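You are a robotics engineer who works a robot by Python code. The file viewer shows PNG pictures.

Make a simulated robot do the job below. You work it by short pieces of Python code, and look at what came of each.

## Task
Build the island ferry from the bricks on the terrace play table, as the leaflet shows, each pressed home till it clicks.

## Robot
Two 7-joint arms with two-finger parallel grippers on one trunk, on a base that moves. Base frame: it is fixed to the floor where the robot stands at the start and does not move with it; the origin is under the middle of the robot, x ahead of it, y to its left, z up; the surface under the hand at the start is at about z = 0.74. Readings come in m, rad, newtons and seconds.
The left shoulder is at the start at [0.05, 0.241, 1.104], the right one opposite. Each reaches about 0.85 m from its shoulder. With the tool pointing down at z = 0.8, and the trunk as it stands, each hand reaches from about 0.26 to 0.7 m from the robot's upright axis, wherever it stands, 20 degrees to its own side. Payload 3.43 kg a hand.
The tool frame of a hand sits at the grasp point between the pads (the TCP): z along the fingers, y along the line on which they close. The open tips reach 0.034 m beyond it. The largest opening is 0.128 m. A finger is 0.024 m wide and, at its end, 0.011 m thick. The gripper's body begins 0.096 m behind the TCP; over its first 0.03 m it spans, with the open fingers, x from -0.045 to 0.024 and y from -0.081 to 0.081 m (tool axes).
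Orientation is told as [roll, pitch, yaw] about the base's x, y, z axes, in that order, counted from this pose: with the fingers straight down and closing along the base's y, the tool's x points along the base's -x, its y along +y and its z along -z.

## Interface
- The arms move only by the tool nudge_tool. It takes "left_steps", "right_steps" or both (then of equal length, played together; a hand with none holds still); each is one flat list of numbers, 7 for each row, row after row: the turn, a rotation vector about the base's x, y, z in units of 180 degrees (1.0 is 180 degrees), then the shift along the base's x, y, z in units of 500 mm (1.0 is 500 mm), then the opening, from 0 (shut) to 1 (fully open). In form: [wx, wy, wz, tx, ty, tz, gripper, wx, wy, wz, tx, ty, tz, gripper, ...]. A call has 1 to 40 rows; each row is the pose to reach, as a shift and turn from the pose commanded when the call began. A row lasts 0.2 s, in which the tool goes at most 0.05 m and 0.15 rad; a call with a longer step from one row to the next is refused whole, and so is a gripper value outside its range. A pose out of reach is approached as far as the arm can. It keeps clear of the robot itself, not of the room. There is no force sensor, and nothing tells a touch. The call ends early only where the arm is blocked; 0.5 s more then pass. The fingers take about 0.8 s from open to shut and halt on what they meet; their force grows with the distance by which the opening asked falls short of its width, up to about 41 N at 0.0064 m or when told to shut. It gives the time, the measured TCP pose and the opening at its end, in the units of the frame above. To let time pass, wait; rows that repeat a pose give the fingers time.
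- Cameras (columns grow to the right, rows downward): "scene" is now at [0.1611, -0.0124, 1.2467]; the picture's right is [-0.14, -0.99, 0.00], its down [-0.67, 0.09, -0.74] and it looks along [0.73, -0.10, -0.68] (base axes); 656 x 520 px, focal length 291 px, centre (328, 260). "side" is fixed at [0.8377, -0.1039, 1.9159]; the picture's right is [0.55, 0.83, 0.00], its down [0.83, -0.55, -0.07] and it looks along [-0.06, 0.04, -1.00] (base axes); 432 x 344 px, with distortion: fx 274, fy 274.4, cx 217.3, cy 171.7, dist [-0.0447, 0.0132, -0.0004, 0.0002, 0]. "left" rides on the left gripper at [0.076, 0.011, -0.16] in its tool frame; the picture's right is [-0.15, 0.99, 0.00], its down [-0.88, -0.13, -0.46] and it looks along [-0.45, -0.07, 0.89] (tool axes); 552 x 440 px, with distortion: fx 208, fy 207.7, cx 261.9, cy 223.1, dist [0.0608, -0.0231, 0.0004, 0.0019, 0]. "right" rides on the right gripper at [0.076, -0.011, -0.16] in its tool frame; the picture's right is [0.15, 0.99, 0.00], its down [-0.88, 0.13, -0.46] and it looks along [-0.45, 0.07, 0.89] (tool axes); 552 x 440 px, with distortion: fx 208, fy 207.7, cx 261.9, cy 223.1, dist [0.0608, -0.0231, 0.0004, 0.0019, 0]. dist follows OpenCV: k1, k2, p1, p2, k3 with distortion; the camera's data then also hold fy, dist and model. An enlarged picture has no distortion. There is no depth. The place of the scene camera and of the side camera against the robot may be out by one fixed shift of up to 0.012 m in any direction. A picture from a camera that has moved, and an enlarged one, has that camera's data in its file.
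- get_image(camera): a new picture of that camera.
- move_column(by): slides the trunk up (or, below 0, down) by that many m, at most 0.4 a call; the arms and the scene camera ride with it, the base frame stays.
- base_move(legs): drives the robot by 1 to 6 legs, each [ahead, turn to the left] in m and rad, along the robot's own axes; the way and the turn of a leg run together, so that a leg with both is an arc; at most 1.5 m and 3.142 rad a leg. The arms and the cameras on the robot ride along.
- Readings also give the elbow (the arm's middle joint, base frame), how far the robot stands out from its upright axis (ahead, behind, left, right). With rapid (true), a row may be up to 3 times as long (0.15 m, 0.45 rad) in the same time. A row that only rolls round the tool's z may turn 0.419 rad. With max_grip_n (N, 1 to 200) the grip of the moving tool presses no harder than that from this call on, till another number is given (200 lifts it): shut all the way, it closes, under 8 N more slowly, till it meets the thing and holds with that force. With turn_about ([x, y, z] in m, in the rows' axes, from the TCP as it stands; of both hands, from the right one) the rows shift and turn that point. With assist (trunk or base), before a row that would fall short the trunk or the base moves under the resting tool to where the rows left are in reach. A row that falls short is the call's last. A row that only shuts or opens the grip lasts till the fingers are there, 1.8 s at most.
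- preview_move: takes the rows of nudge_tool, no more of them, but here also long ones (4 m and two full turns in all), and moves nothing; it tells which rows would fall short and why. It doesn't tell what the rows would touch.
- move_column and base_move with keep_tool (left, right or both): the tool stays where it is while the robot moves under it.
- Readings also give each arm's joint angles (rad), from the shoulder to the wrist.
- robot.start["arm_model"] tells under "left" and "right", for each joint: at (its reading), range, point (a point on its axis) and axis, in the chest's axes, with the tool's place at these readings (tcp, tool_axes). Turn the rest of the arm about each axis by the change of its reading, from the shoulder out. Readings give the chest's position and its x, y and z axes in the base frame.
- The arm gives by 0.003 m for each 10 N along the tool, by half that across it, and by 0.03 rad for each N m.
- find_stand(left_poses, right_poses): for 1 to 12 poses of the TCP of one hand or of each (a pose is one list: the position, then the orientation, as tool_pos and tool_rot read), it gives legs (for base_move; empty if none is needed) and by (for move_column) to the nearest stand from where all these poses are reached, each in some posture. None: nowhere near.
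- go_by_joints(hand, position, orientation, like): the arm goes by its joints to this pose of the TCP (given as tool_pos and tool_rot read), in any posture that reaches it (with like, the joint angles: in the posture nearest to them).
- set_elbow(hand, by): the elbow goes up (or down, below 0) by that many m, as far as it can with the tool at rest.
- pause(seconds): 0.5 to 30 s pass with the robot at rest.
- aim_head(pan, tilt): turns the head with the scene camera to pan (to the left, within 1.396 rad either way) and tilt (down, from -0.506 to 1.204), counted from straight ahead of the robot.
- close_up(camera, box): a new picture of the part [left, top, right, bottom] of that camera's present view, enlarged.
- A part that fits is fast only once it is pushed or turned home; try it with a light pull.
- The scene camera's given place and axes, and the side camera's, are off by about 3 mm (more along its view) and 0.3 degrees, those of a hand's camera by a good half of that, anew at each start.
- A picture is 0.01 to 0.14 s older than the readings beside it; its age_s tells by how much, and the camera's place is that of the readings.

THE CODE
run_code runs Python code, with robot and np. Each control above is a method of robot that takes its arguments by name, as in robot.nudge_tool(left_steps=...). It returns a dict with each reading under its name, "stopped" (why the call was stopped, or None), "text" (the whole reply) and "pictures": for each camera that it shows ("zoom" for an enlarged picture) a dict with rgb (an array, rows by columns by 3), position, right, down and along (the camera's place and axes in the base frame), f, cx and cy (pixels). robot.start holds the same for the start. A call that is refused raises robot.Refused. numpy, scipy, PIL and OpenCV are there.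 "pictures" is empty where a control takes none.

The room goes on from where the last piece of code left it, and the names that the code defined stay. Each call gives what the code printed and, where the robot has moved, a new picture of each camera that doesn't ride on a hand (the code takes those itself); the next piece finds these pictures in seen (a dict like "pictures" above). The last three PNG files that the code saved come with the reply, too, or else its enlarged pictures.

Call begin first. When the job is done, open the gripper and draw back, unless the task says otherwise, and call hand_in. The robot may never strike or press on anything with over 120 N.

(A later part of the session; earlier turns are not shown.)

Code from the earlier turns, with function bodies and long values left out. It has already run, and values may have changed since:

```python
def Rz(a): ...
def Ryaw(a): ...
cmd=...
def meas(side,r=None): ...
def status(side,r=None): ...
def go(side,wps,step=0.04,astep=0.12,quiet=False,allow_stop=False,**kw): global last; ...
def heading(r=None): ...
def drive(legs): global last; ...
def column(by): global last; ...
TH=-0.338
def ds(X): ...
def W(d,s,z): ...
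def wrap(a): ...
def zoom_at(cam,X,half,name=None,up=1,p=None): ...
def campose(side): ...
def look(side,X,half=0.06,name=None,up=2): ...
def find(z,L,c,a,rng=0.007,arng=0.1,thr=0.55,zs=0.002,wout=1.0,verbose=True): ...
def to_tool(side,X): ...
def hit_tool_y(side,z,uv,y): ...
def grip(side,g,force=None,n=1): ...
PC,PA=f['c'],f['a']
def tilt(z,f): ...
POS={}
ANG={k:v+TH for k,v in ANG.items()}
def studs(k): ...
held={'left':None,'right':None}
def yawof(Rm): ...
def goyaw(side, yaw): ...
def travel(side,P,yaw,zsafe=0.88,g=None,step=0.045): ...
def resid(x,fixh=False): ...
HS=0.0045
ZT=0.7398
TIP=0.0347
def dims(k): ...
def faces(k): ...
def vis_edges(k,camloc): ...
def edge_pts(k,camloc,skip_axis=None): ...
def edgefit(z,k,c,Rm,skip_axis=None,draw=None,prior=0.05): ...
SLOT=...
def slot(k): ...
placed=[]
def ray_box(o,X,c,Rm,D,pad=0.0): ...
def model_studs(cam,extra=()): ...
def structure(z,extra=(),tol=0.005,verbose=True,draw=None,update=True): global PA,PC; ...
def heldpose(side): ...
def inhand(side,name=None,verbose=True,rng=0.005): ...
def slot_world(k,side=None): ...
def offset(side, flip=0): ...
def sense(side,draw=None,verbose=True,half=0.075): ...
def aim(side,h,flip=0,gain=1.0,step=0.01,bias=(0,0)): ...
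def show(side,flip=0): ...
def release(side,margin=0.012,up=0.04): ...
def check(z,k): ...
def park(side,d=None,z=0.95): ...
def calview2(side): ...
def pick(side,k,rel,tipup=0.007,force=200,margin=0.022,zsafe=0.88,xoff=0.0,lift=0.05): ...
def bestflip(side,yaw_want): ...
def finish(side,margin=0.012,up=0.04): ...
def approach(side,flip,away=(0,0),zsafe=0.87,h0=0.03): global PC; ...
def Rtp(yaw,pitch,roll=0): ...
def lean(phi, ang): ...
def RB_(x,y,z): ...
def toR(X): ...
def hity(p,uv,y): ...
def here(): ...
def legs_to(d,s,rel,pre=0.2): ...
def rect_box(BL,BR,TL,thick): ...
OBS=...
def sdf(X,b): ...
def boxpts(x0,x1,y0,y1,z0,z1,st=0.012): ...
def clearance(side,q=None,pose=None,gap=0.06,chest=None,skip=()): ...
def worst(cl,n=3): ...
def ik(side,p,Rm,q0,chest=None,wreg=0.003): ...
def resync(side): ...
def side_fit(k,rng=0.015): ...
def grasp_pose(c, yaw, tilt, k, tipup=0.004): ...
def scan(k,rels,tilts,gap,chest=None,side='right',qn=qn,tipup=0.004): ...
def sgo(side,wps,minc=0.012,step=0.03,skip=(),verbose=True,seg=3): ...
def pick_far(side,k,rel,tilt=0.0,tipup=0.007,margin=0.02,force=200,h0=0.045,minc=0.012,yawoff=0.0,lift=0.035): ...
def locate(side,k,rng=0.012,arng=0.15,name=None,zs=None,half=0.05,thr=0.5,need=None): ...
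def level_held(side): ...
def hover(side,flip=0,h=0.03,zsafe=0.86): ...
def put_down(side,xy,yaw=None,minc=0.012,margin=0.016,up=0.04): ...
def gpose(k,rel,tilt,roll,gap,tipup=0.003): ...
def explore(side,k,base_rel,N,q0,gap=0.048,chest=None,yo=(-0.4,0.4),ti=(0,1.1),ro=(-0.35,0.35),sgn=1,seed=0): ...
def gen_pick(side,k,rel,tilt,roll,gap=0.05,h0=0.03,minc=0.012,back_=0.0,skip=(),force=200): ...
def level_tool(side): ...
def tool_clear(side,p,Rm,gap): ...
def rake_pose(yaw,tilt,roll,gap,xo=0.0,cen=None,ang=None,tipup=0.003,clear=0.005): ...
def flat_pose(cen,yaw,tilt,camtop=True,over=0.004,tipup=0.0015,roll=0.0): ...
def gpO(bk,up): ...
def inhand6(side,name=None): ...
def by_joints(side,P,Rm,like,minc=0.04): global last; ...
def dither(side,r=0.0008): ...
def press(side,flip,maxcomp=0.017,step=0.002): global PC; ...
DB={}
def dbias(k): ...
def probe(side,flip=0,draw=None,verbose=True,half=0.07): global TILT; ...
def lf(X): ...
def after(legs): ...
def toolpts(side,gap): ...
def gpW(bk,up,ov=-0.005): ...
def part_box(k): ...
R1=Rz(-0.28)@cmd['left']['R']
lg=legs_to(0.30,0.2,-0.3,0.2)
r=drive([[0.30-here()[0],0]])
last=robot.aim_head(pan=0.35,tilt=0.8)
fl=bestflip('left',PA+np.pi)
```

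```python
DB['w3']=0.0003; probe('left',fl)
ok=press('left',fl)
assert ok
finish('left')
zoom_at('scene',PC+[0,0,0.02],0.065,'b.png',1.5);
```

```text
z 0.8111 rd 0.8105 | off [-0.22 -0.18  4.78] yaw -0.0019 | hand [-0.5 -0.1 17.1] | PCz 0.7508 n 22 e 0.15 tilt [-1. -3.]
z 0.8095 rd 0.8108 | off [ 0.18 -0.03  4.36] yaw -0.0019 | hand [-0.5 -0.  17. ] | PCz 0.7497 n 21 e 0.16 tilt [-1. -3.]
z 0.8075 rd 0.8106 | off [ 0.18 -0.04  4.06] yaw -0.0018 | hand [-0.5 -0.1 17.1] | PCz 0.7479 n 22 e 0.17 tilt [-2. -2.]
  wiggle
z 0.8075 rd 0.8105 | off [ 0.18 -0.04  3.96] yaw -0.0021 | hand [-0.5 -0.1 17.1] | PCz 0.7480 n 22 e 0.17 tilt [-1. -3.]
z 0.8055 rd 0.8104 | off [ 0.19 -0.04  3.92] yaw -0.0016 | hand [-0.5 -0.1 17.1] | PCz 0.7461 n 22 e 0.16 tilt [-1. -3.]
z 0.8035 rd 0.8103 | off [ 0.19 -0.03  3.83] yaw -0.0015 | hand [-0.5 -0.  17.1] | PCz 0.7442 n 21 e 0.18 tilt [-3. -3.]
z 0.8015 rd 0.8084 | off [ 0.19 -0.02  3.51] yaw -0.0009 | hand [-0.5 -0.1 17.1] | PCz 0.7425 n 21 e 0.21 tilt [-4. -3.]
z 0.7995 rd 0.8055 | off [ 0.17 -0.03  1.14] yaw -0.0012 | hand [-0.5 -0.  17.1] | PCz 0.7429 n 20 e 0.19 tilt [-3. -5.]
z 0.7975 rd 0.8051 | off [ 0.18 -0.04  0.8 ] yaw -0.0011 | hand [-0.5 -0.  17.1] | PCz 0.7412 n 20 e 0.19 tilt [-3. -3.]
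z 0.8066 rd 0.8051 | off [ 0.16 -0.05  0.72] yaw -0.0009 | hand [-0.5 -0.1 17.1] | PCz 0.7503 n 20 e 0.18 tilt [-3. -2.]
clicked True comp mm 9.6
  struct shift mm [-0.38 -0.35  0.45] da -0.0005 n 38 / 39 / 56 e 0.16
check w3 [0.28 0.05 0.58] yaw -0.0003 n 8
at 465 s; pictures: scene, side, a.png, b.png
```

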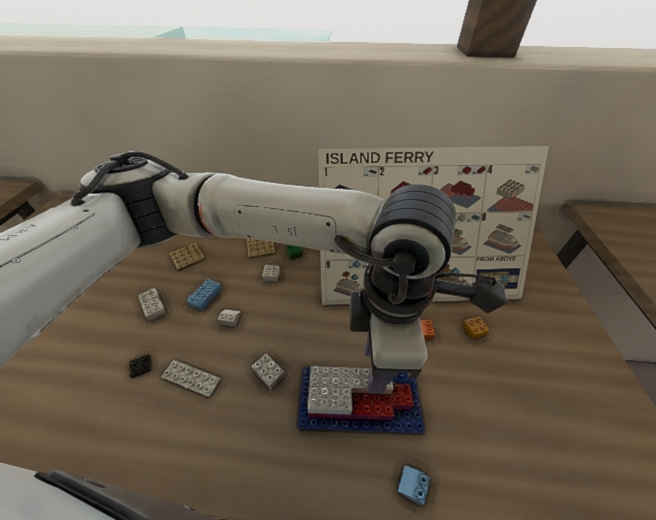

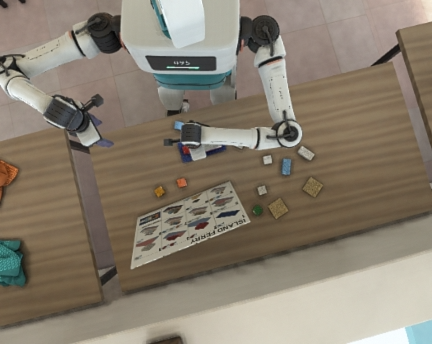

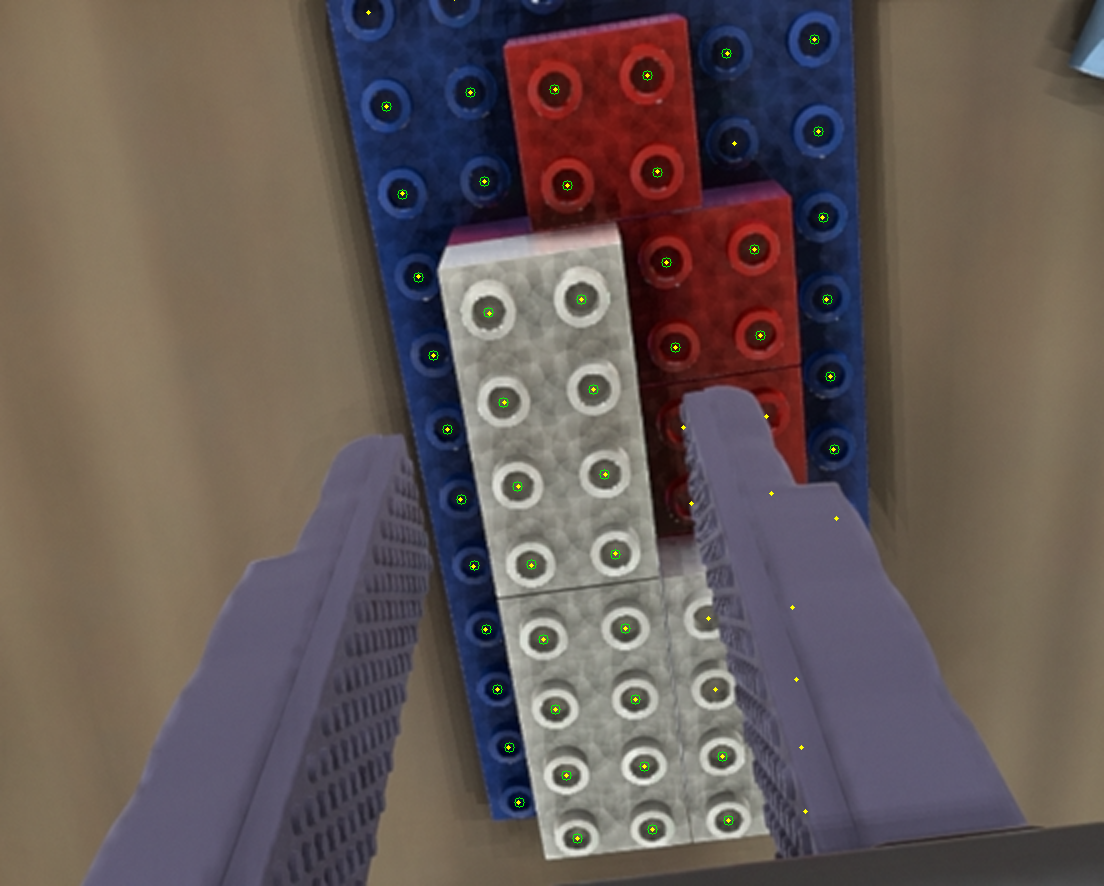

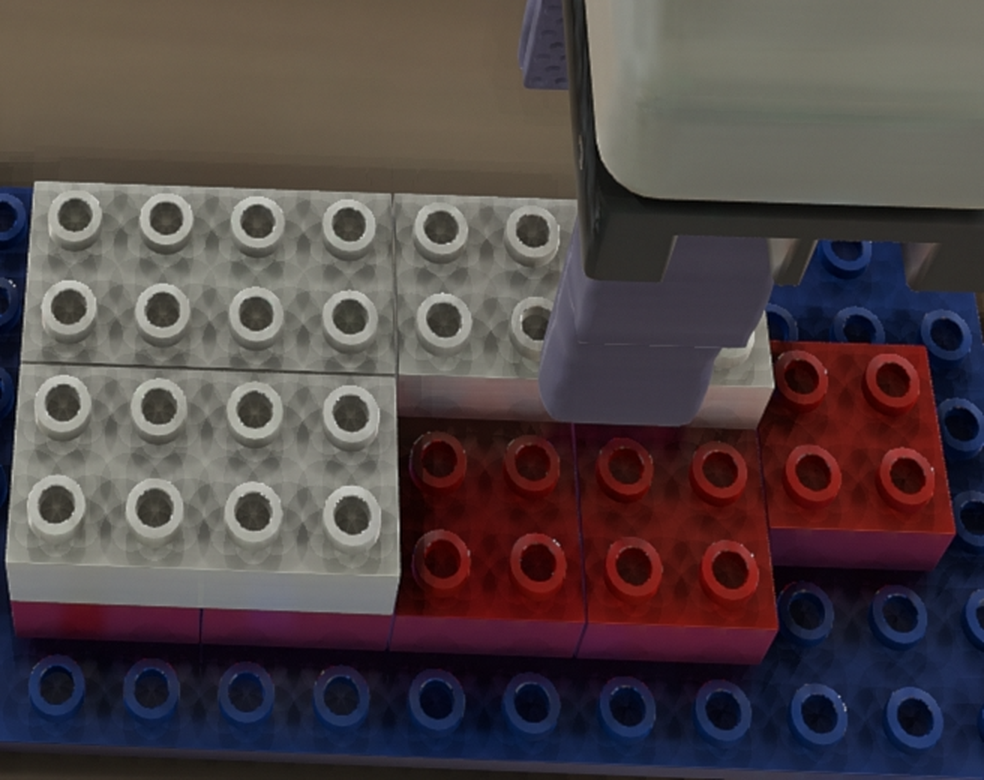

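```python
k='w4'; side='left'; POS[k][2]=0.7635
travel(side,POS[k]+[0,0,0.065],ANG[k],0.88,g=0.05/0.128); locate(side,k)
go(side,dict(p=POS[k]+[0,0,TIP+0.003],R=Ryaw(ANG[k]),g=0.05/0.128),step=0.02,quiet=True); locate(side,k,0.005,0.06)
grip(side,0.029/0.128,200); print(last['left_finger_gap'])
go(side,dict(p=POS[k]+[0,0,TIP+0.0015],R=Ryaw(ANG[k])),quiet=True); locate(side,k,0.005,0.06); print(to_tool(side,POS[k])*1000)
for i in range(3):
    e=to_tool(side,POS[k])[0]
    if abs(e[1])<0.0006 and abs(e[0])<0.001: break
    go(side,dict(p=cmd[side]['p']+0.7*(POS[k]-cmd[side]['p'])*[1,1,0]),quiet=True); locate(side,k,0.005,0.06); print(to_tool(side,POS[k])*1000)
for i in range(5):
    go(side,dict(p=cmd[side]['p']-[0,0,0.0015]),quiet=True); POS[k][2]-=0.0003; z,f=locate(side,k,0.005,0.06,name='a.png'); print(to_tool(side,POS[k])*1000,last['left_tool_pos'][2])
```

```text
left t 468.0 pos [0.9207 0.2994 0.827 ] rpy [ 0.001 -0.004  0.382] err mm [ 0.9 -1.3 -1.5] mrad [ 2. -3. -0.] gap 0.0504 q [ 1.14  1.58 -1.28  1.85 -1.61  1.43 -1.87] stop None
  found [0.9182 0.2966 0.7646] ds [0.7679 0.5843] a 0.378 n 8 / 8 rms px 0.08 minsc 0.85
  found [0.9196 0.2954 0.7644] ds [0.7696 0.5837] a 0.3745 n 8 / 8 rms px 0.07 minsc 0.84
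0.0294
  found [0.9197 0.2956 0.7639] ds [0.7697 0.5839] a 0.3793 n 8 / 8 rms px 0.18 minsc 0.73
[[-0.1609  0.1221 36.6806]]
  found [0.9193 0.2948 0.764 ] ds [0.7695 0.583 ] a 0.3795 n 8 / 8 rms px 0.2 minsc 0.72
[[ 0.4946 -0.456  35.1147]] 0.799
  found [0.9194 0.2946 0.7634] ds [0.7697 0.5828] a 0.3789 n 8 / 8 rms px 0.28 minsc 0.71
[[ 0.5122 -0.6636 34.2097]] 0.798
  found [0.9193 0.2945 0.7641] ds [0.7696 0.5827] a 0.3792 n 8 / 8 rms px 0.28 minsc 0.75
[[ 0.6415 -0.7044 31.9842]] 0.795
  found [0.9203 0.2944 0.7637] ds [0.7706 0.5829] a 0.38 n 8 / 8 rms px 0.28 minsc 0.74
[[-0.2909 -1.192  30.9036]] 0.7935
  found [0.9203 0.2942 0.7634] ds [0.7707 0.5828] a 0.378 n 8 / 8 rms px 0.31 minsc 0.74
[[-0.2283 -1.3803 29.6877]] 0.7926
at 473 s; pictures: scene, side, a.png
```

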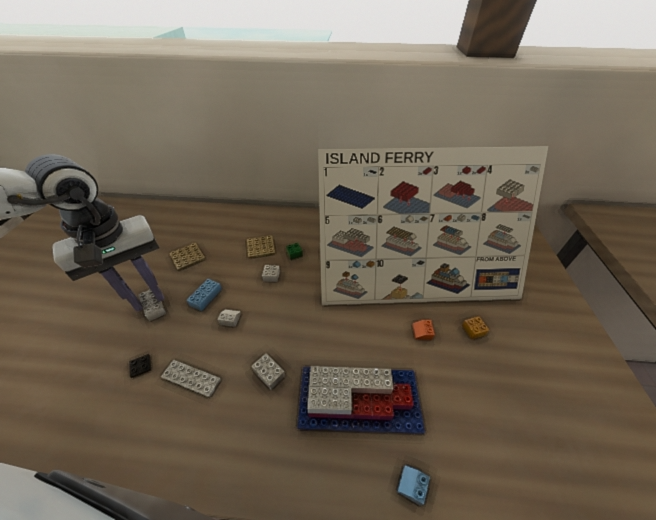

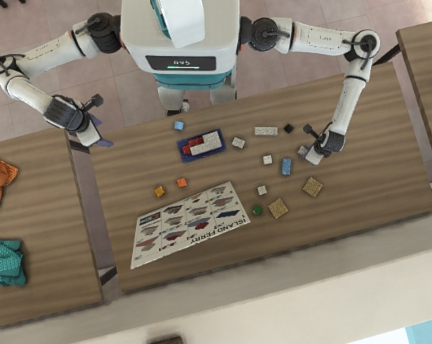

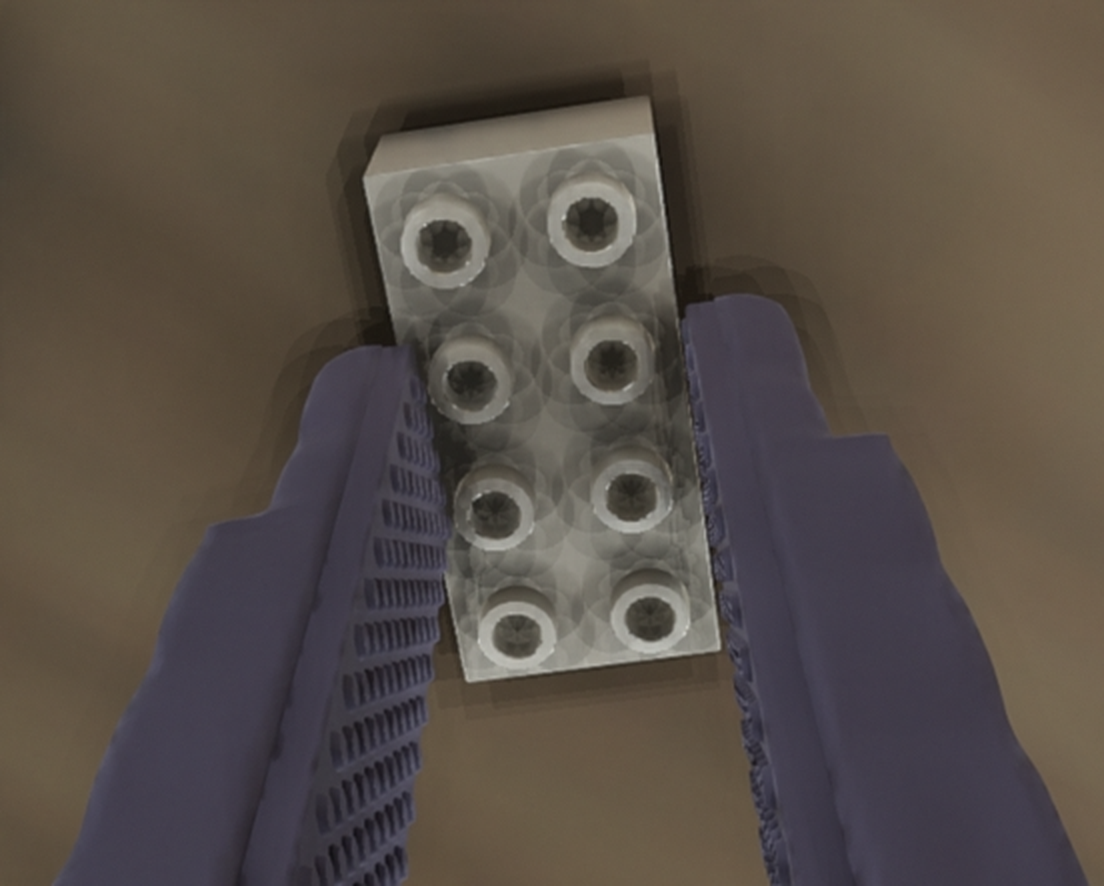

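```python
e=POS[k]-cmd[side]['p']
go(side,dict(p=cmd[side]['p']+[0.7*e[0],0.7*e[1],0.0007]),quiet=True); z,f=locate(side,k,0.005,0.06); print(to_tool(side,POS[k])*1000,last['left_tool_pos'][2])
held[side]=dict(k=k,c=to_tool(side,POS[k])[0],a=wrap(ANG[k]-yawof(cmd[side]['R'])),w=0.0254)
grip(side,0.0,15); print('gap',last['left_finger_gap']); inhand(side)
go(side,dict(p=cmd[side]['p']+[0,0,0.006]),step=0.003); inhand(side,'a.png')
```

```text
found [0.9208 0.2934 0.7641] ds [0.7714 0.5821] a 0.3786 n 8 / 8 rms px 0.31 minsc 0.72
[[-0.2112 -1.3598 29.705 ]] 0.7937
gap 0.0248
  in hand mm [-0.43 -0.01 29.78] ring [-0.41 -0.01 30.08] a 0.0017 0.0017 n 8 tilt(tool x,y) [-0.001 -0.007] fit 0.31 0.57
left t 474.6 pos [0.9175 0.2949 0.7996] rpy [ 0.    -0.005  0.374] err mm [-2.6  0.3 -0.2] mrad [ 2. -5. -0.] gap 0.0248 q [ 1.09  1.56 -1.31  1.84 -1.65  1.35 -1.86] stop None
  in hand mm [-0.39  0.01 29.67] ring [-0.39  0.01 30.03] a 0.0004 0.0018 n 8 tilt(tool x,y) [-0.001 -0.006] fit 0.33 0.62
at 475 s; pictures: scene, side, a.png
```

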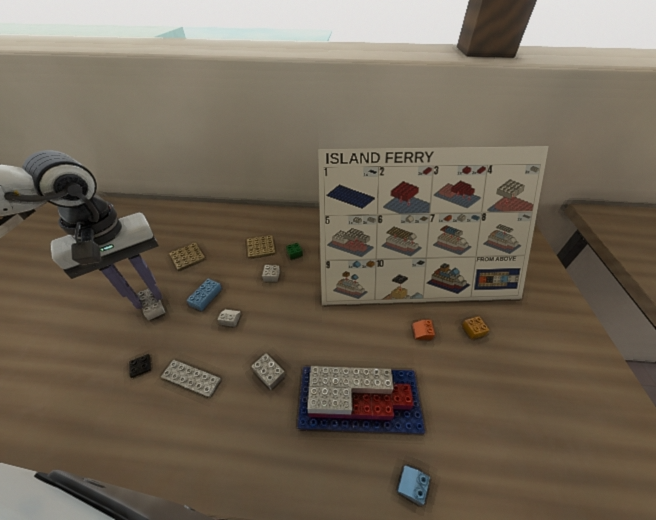

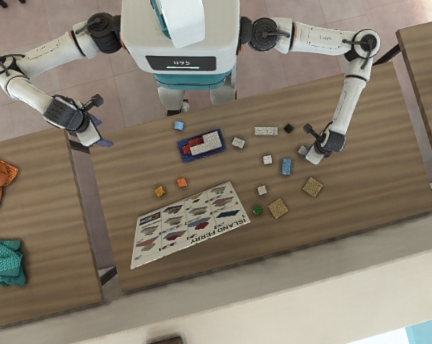

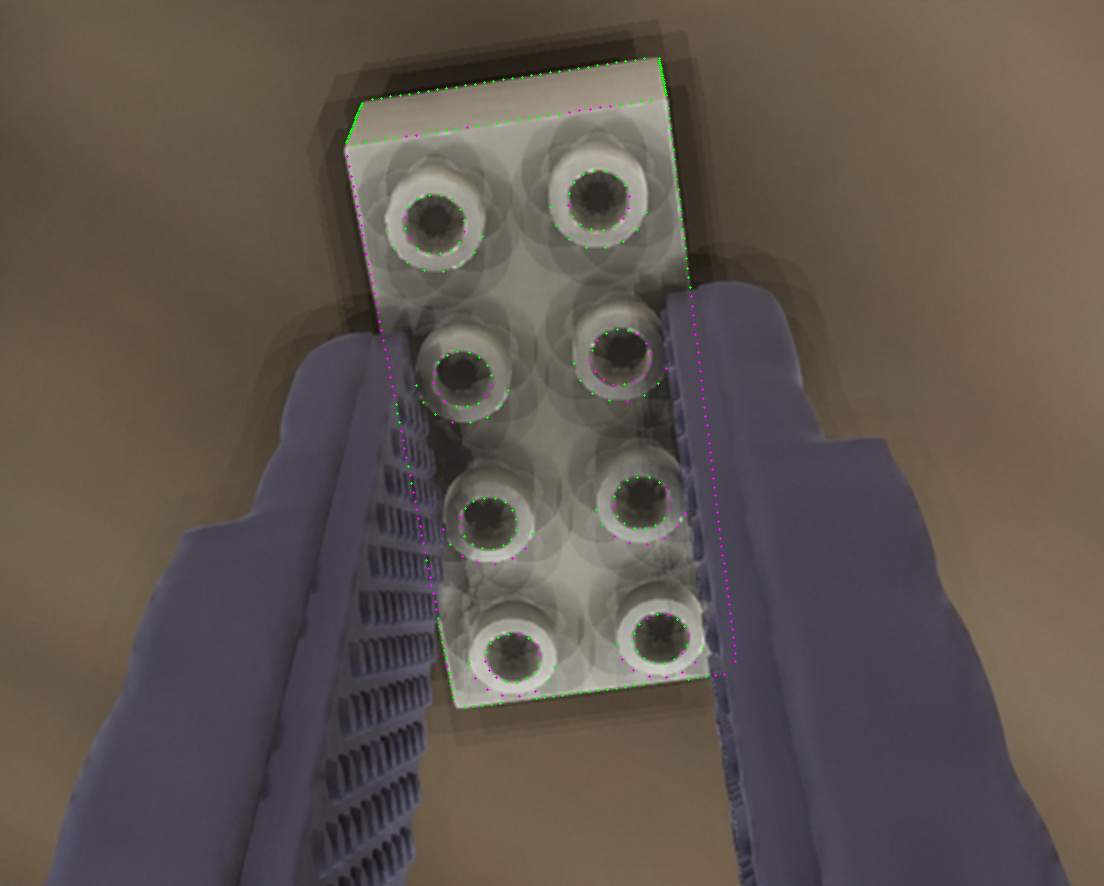

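```python
import inspect
status()
print(placed, held)
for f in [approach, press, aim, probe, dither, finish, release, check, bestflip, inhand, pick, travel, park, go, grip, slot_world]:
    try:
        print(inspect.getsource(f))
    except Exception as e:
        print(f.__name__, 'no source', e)
```

```text
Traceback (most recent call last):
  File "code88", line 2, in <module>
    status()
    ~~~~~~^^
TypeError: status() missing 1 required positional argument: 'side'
at 475 s; pictures: none, as the robot has not moved
```

```python
import inspect
status('left'); status('right')
print(placed, held)
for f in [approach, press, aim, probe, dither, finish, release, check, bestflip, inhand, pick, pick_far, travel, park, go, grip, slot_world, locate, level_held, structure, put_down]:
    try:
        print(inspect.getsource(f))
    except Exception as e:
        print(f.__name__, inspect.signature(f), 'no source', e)
```

```text
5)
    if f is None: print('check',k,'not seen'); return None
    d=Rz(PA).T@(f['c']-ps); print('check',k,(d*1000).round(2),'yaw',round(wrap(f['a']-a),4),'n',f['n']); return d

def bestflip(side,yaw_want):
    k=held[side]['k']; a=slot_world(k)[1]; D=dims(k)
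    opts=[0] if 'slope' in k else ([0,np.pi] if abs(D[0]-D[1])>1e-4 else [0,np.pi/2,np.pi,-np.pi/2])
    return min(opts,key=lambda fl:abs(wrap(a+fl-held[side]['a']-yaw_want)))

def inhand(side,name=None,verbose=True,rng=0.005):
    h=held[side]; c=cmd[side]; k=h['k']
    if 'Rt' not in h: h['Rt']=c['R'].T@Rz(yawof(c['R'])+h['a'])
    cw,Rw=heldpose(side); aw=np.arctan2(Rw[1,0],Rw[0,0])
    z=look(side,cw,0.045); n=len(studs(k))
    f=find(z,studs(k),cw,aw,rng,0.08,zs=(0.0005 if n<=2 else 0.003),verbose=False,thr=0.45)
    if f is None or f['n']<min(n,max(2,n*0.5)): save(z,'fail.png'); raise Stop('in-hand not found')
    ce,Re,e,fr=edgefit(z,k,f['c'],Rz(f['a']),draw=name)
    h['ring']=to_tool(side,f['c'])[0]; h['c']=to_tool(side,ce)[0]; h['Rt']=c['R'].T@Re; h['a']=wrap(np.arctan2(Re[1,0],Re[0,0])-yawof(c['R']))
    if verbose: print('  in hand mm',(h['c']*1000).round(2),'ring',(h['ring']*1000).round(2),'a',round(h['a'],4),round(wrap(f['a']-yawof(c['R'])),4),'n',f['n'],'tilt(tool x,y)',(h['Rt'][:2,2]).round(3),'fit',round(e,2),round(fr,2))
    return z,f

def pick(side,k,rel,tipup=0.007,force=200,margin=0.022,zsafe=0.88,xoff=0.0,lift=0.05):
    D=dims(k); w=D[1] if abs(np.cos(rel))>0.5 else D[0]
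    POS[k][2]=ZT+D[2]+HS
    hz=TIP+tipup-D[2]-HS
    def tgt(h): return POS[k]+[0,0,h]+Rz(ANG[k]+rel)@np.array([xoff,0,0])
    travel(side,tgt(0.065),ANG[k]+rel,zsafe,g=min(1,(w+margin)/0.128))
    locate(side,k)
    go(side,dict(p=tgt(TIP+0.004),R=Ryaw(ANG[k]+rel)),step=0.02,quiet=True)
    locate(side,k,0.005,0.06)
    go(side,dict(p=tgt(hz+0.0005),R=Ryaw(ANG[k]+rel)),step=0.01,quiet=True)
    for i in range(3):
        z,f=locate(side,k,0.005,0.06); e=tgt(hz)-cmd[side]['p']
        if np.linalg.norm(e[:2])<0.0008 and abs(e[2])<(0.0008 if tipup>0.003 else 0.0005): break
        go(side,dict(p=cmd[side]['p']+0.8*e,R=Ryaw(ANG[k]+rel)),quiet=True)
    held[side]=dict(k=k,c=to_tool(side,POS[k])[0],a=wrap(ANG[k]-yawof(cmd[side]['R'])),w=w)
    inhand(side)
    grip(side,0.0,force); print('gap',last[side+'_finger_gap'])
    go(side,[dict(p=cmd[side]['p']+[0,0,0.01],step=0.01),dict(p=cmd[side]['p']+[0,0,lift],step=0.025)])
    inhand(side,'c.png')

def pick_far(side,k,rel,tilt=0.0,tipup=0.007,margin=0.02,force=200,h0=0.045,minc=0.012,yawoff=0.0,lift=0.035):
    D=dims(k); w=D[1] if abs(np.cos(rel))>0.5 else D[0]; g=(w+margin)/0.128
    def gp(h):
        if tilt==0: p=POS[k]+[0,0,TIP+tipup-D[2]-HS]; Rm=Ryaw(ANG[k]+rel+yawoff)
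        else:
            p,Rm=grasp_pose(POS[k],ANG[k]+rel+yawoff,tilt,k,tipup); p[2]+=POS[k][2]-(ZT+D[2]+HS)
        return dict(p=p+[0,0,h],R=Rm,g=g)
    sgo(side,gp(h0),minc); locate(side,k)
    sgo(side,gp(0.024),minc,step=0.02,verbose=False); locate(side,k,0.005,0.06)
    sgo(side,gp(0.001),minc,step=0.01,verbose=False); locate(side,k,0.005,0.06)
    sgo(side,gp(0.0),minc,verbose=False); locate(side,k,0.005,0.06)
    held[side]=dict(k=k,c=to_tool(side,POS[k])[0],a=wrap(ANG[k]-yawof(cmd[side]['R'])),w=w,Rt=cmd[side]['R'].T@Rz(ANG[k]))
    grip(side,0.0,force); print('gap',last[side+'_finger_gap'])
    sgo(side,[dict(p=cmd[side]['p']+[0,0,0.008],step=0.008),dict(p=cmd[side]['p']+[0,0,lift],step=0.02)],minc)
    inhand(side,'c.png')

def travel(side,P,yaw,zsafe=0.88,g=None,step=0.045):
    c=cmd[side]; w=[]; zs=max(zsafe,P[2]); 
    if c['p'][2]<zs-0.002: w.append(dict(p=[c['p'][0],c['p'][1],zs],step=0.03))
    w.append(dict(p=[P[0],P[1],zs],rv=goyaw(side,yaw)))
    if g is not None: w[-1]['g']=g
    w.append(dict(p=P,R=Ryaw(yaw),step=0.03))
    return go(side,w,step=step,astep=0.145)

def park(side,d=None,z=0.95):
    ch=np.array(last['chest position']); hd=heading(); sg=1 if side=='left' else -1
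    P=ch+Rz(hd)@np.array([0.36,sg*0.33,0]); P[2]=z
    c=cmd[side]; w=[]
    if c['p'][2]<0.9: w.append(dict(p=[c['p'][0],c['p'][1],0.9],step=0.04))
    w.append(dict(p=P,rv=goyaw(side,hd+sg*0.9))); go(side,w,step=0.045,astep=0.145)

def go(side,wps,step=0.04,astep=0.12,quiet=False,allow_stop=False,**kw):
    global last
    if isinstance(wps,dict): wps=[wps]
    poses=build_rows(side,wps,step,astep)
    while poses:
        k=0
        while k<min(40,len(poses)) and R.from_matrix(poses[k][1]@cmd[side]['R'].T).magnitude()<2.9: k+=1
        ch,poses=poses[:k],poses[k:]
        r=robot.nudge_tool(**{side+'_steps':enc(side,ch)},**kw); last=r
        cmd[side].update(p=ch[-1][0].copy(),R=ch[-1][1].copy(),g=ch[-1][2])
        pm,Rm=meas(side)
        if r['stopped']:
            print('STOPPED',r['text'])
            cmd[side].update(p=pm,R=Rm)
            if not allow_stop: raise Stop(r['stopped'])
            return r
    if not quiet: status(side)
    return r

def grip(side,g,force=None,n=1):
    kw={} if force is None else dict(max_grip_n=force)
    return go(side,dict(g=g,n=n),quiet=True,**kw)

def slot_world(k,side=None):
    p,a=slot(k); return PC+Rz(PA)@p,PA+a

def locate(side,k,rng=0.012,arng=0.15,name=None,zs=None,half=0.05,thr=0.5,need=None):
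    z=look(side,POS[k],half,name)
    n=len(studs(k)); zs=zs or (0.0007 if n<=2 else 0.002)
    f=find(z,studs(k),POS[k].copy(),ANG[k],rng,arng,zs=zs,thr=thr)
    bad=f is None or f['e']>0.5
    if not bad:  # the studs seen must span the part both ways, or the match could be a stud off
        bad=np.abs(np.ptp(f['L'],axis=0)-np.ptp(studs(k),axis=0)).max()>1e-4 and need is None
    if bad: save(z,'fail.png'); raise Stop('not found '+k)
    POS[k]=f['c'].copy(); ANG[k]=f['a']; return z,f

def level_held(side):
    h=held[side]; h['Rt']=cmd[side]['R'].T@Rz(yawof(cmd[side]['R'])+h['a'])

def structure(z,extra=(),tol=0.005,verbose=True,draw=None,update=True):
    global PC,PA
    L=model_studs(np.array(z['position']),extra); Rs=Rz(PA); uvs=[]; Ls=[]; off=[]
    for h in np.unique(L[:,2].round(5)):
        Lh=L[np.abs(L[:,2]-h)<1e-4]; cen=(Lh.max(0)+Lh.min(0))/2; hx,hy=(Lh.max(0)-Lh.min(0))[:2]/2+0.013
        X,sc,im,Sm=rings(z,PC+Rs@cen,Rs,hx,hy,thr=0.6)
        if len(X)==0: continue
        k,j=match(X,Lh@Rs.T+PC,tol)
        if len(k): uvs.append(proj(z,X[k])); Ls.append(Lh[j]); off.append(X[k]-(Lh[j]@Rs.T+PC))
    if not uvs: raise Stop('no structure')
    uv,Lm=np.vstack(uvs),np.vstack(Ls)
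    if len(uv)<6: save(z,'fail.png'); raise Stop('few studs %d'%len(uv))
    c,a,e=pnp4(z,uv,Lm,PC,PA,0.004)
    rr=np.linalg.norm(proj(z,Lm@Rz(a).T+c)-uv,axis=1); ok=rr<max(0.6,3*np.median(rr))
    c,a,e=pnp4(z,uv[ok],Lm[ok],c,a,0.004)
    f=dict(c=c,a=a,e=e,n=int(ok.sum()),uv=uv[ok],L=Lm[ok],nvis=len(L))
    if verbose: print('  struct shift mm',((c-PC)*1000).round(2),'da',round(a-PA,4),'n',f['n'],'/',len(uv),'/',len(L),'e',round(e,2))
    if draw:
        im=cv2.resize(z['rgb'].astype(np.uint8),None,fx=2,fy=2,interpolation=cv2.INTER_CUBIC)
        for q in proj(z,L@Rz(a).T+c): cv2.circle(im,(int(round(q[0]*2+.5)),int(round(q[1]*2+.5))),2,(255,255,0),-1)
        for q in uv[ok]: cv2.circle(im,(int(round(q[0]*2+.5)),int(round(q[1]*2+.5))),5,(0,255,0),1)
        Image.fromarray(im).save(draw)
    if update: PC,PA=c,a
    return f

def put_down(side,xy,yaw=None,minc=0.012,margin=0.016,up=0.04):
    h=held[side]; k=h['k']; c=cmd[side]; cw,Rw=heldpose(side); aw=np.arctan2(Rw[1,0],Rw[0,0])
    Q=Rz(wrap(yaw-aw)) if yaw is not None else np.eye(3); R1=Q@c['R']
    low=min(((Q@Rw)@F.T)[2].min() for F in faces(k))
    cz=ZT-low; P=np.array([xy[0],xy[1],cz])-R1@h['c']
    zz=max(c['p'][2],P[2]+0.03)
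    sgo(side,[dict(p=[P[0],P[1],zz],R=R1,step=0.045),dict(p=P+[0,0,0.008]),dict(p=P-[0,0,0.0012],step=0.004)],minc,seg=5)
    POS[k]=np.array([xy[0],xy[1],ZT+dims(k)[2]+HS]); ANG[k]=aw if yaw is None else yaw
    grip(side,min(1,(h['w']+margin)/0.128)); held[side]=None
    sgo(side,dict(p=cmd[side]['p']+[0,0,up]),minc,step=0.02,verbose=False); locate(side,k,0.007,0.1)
at 475 s; pictures: none, as the robot has not moved
```

```python
status('left'); status('right')
print(placed, held)
```

```text
left t 474.6 pos [0.9175 0.2949 0.7996] rpy [ 0.    -0.005  0.374] err mm [-2.6  0.3 -0.2] mrad [ 2. -5. -0.] gap 0.0248 q [ 1.09  1.56 -1.31  1.84 -1.65  1.35 -1.86] stop None
right t 474.6 pos [ 0.4638 -0.3223  1.0103] rpy [ 0.     0.006 -1.622] err mm [1.1 0.8 0.1] mrad [ 6. -0. -2.] gap 0.0753 q [ 1.69  1.16 -1.2   2.16 -1.24  1.94 -1.05] stop None
['redB', 'redA', 'redD', 'redC', 'red22', 'w1', 'w2', 'w3'] {'left': {'k': 'w4', 'c': array([-0.0004,  0.    ,  0.0297]), 'a': np.float64(0.0003661873038156571), 'w': 0.0254, 'Rt': array([[-1.    ,  0.0004, -0.0015],
       [ 0.0004,  1.    , -0.0056],
       [ 0.0015, -0.0056, -1.    ]]), 'ring': array([-0.0004,  0.    ,  0.03  ])}, 'right': None}
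at 475 s; pictures: none, as the robot has not moved
```

```python
for k in SLOT: print(k,SLOT[k],dims(k))
print(DB)
```

```text
redB (-64, 0, 0.0192, 1.5707963267948966) [0.0635 0.0314 0.0192]
redA (-32, 0, 0.0192, 1.5707963267948966) [0.0635 0.0314 0.0192]
redC (32, 0, 0.0192, 1.5707963267948966) [0.0635 0.0314 0.0192]
redD (0, 0, 0.0192, 1.5707963267948966) [0.0635 0.0314 0.0192]
red22 (64, 0, 0.0192, 0) [0.0314 0.0314 0.0192]
w1 (-48, 16, 0.0384, 0) [0.0635 0.0314 0.0192]
w2 (-48, -16, 0.0384, 0) [0.0635 0.0314 0.0192]
w3 (16, 16, 0.0384, 0) [0.0635 0.0314 0.0192]
w4 (16, -16, 0.0384, 0) [0.0635 0.0314 0.0192]
w23 (72, 0, 0.0384, 0) [0.0474 0.0314 0.0192]
tan2 (-48, 0, 0.0448, 0) [0.0635 0.0635 0.0064]
tan1 (16, 0, 0.0448, 0) [0.0635 0.0635 0.0064]
wslope (64, 0, 0.0576, 0) [0.0314 0.0314 0.0192]
oslope (-64, 0, 0.064, 3.141592653589793) [0.0314 0.0314 0.0192]
lb24 (-16, 0, 0.064, 0) [0.0635 0.0314 0.0192]
w22 (32, 0, 0.064, 0) [0.0314 0.0314 0.0192]
wplate (0, 0, 0.0704, 0) [0.0955 0.0314 0.0064]
yellow (-32, 0, 0.0896, 0) [0.0314 0.0314 0.0192]
lbslope (32, 0, 0.0896, 0) [0.0314 0.0314 0.0192]
black (-32, 0, 0.096, 0) [0.0314 0.0314 0.0064]
{'w3': 0.0003}
at 475 s; pictures: none, as the robot has not moved
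```

```python
DB['w4']=0.0003
go('left',dict(p=cmd['left']['p']+[0,0,0.035]),step=0.015)
z,f=inhand('left','c.png'); level_held('left')
fl=bestflip('left',PA+np.pi); print(fl)
hover('left',fl,0.035,0.89); status('left')
d,da,_=probe('left',fl,draw='a.png')
```

```text
left t 475.6 pos [0.9195 0.2953 0.8351] rpy [ 0.    -0.005  0.374] err mm [-0.6  0.7  0.3] mrad [ 2. -5. -0.] gap 0.0248 q [ 1.13  1.57 -1.25  1.86 -1.61  1.46 -1.87] stop None
  in hand mm [-0.42  0.01 29.79] ring [-0.47 -0.   30.14] a 0.0014 0.0021 n 8 tilt(tool x,y) [ 0.    -0.007] fit 0.28 0.59
3.141592653589793
left t 479.1 pos [ 0.6244 -0.0711  0.852 ] rpy [ 0.003 -0.005  1.285] err mm [-0.1 -2.5 -2. ] mrad [ 6.  1. -1.] gap 0.0248 q [ 1.42  0.31 -1.49  2.03 -1.68  1.67  0.46] stop None
z 0.8540 rd 0.8520 | off [ 1.54 -0.34 33.64] yaw 0.0025 | hand [-0.3 -0.1 30. ] | PCz 0.7520 n 23 e 0.22 tilt [ 2. -5.]
left t 479.1 pos [ 0.6244 -0.0711  0.852 ] rpy [ 0.003 -0.005  1.285] err mm [-0.1 -2.5 -2. ] mrad [ 6.  1. -1.] gap 0.0248 q [ 1.42  0.31 -1.49  2.03 -1.68  1.67  0.46] stop None
z 0.8540 rd 0.8520 | off [ 1.55 -0.34 33.71] yaw 0.0028 | hand [-0.3 -0.  29.9] | PCz 0.7520 n 23 e 0.23 tilt [ 2. -4.]
at 479 s; pictures: scene, side, c.png, a.png
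```

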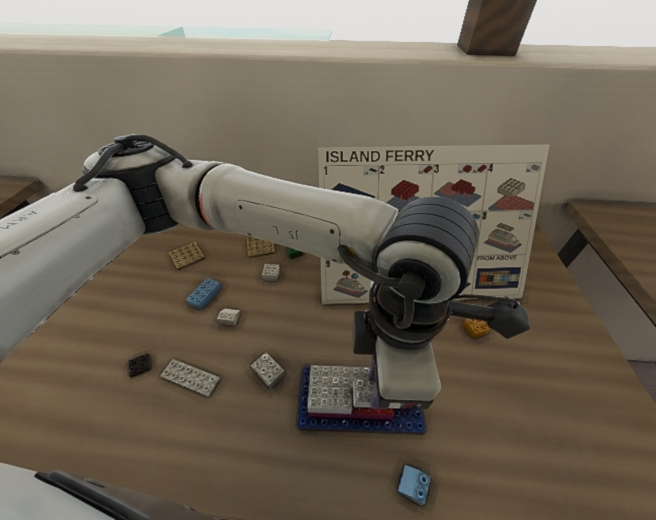

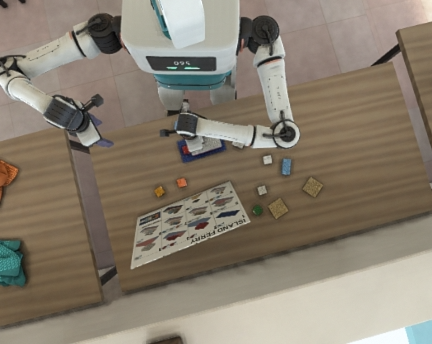

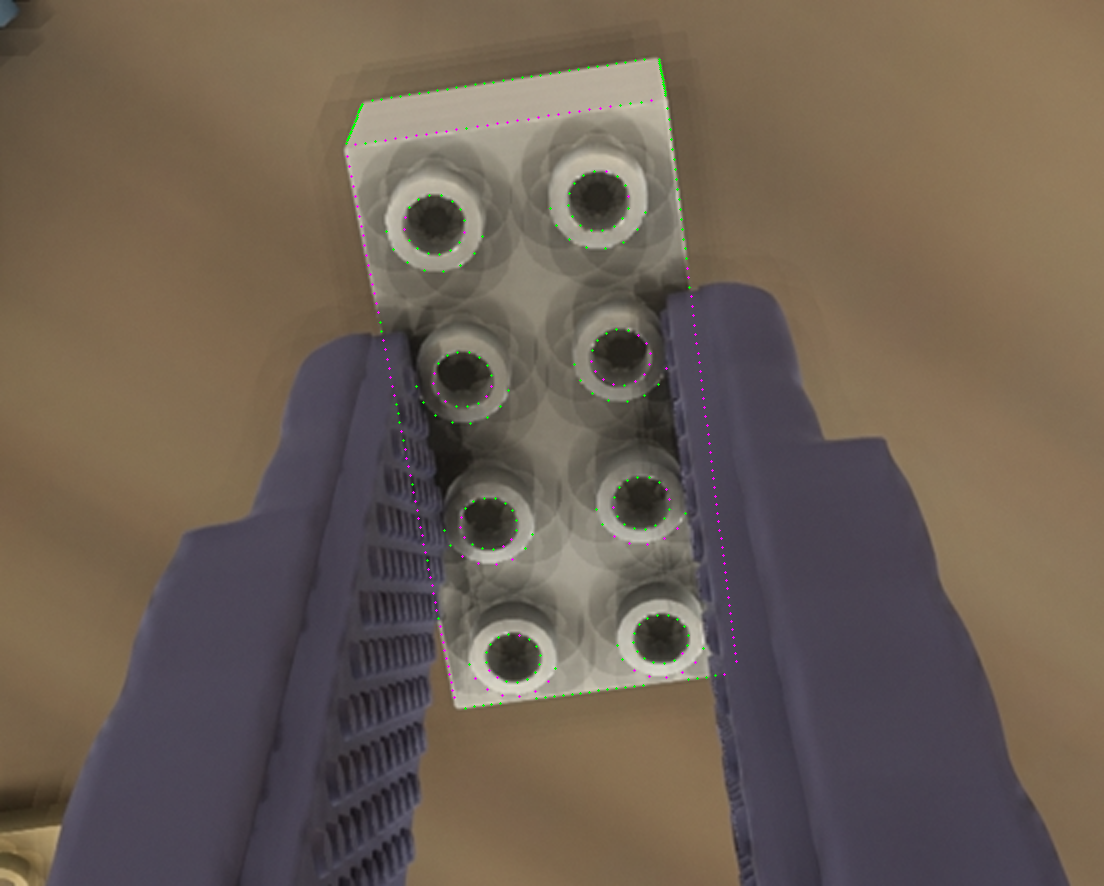

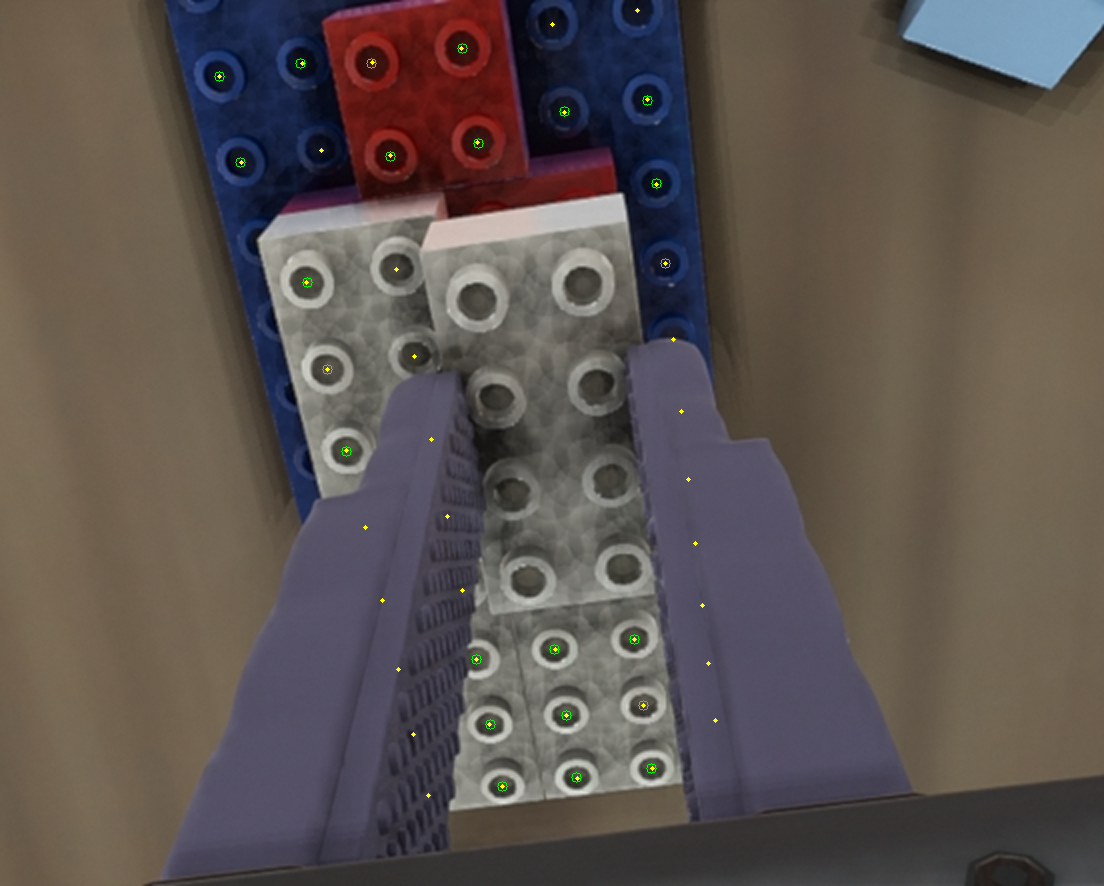

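```python
away=np.array([0.0008,-0.0008])
aim('left',0.028,fl,0.9,bias=away); d,da,_=probe('left',fl)
if np.abs(d[:2]-away).max()>0.0005 or abs(da)>0.008: aim('left',0.026,fl,0.6,bias=away); d,da,_=probe('left',fl)
aim('left',0.016,fl,0.5,bias=away,step=0.006); d,da,_=probe('left',fl)
aim('left',0.009,fl,0.5,bias=away*0.6,step=0.006); d,da,_=probe('left',fl)
for i in range(3):
    aim('left',0.0068 if i==0 else 0.0062,fl,0.55,bias=away*0.2); d,da,_=probe('left',fl,draw='a.png')
    if np.abs(d[:2]).max()<0.0005 and abs(da)<0.007: break
```

```text
z 0.8483 rd 0.8464 | off [ 0.93 -0.1  28.19] yaw 0.0033 | hand [-0.3 -0.  30. ] | PCz 0.7517 n 22 e 0.19 tilt [ 0. -2.]
z 0.8461 rd 0.8450 | off [ 1.17 -1.58 26.32] yaw -0.0054 | hand [-0.3 -0.  29.9] | PCz 0.7515 n 22 e 0.20 tilt [ 0. -3.]
z 0.8358 rd 0.8350 | off [ 0.33 -0.29 16.69] yaw 0.0019 | hand [-0.2 -0.  29.8] | PCz 0.7508 n 25 e 0.27 tilt [ 1. -4.]
z 0.8281 rd 0.8276 | off [ 0.29 -0.43  9.36] yaw 0.0028 | hand [-0.2 -0.  29.8] | PCz 0.7505 n 20 e 0.24 tilt [ 1. -4.]
z 0.8255 rd 0.8258 | off [-0.27 -0.3   6.67] yaw -0.0050 | hand [-0.3 -0.  29.9] | PCz 0.7506 n 20 e 0.22 tilt [-1. -3.]
at 482 s; pictures: scene, side, a.png
```

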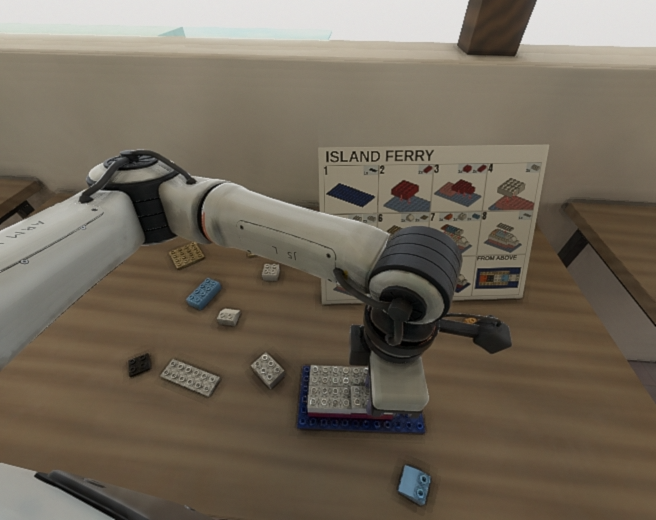

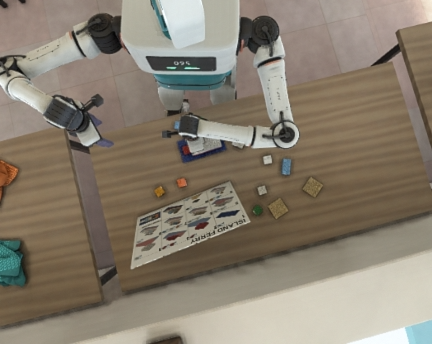

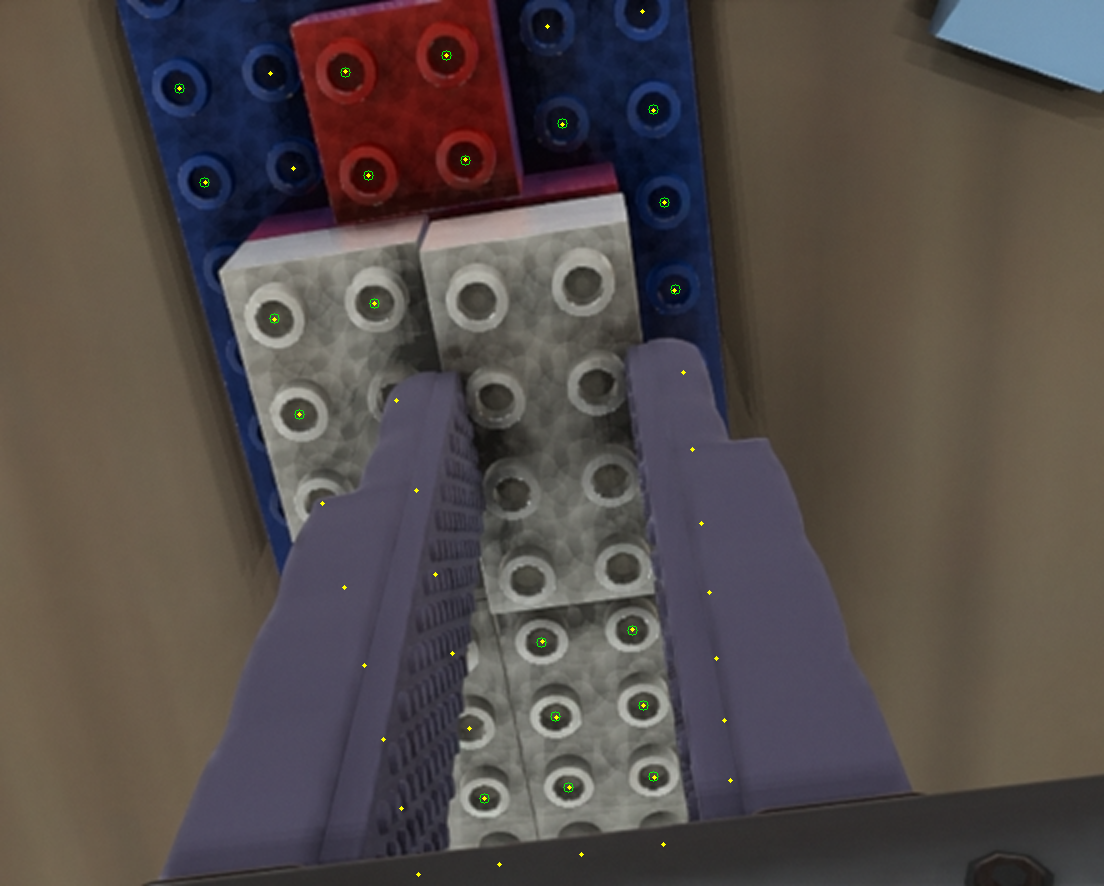

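```python
go('left',dict(p=cmd['left']['p']-[0,0,0.0022]),quiet=True); d,da,_=probe('left',fl)
if np.abs(d[:2]).max()<0.0007:
    grip('left',(0.0254+0.005)/128*1000,200)
    go('left',dict(p=cmd['left']['p']+[0,0,0.012]),step=0.006,quiet=True); held['left']=None
    def seat(side,k,draw='a.png',half=0.07):
        ps,a=slot_world(k); z=look(side,ps,half)
        structure(z,[(ps+[0,0,0.003],Rz(a),dims(k))],tol=0.006,draw=draw); return check(z,k)
    seat('left','w4')
```

```text
z 0.8233 rd 0.8229 | off [-0.12 -0.23  4.55] yaw -0.0053 | hand [-0.3 -0.  29.9] | PCz 0.7505 n 21 e 0.24 tilt [-0. -3.]
  struct shift mm [ 1.21 -0.6   0.23] da 0.0019 n 21 / 24 / 51 e 0.18
check w4 [-0.05 -0.35  4.01] yaw 0.0003 n 8
at 484 s; pictures: scene, side, a.png
```

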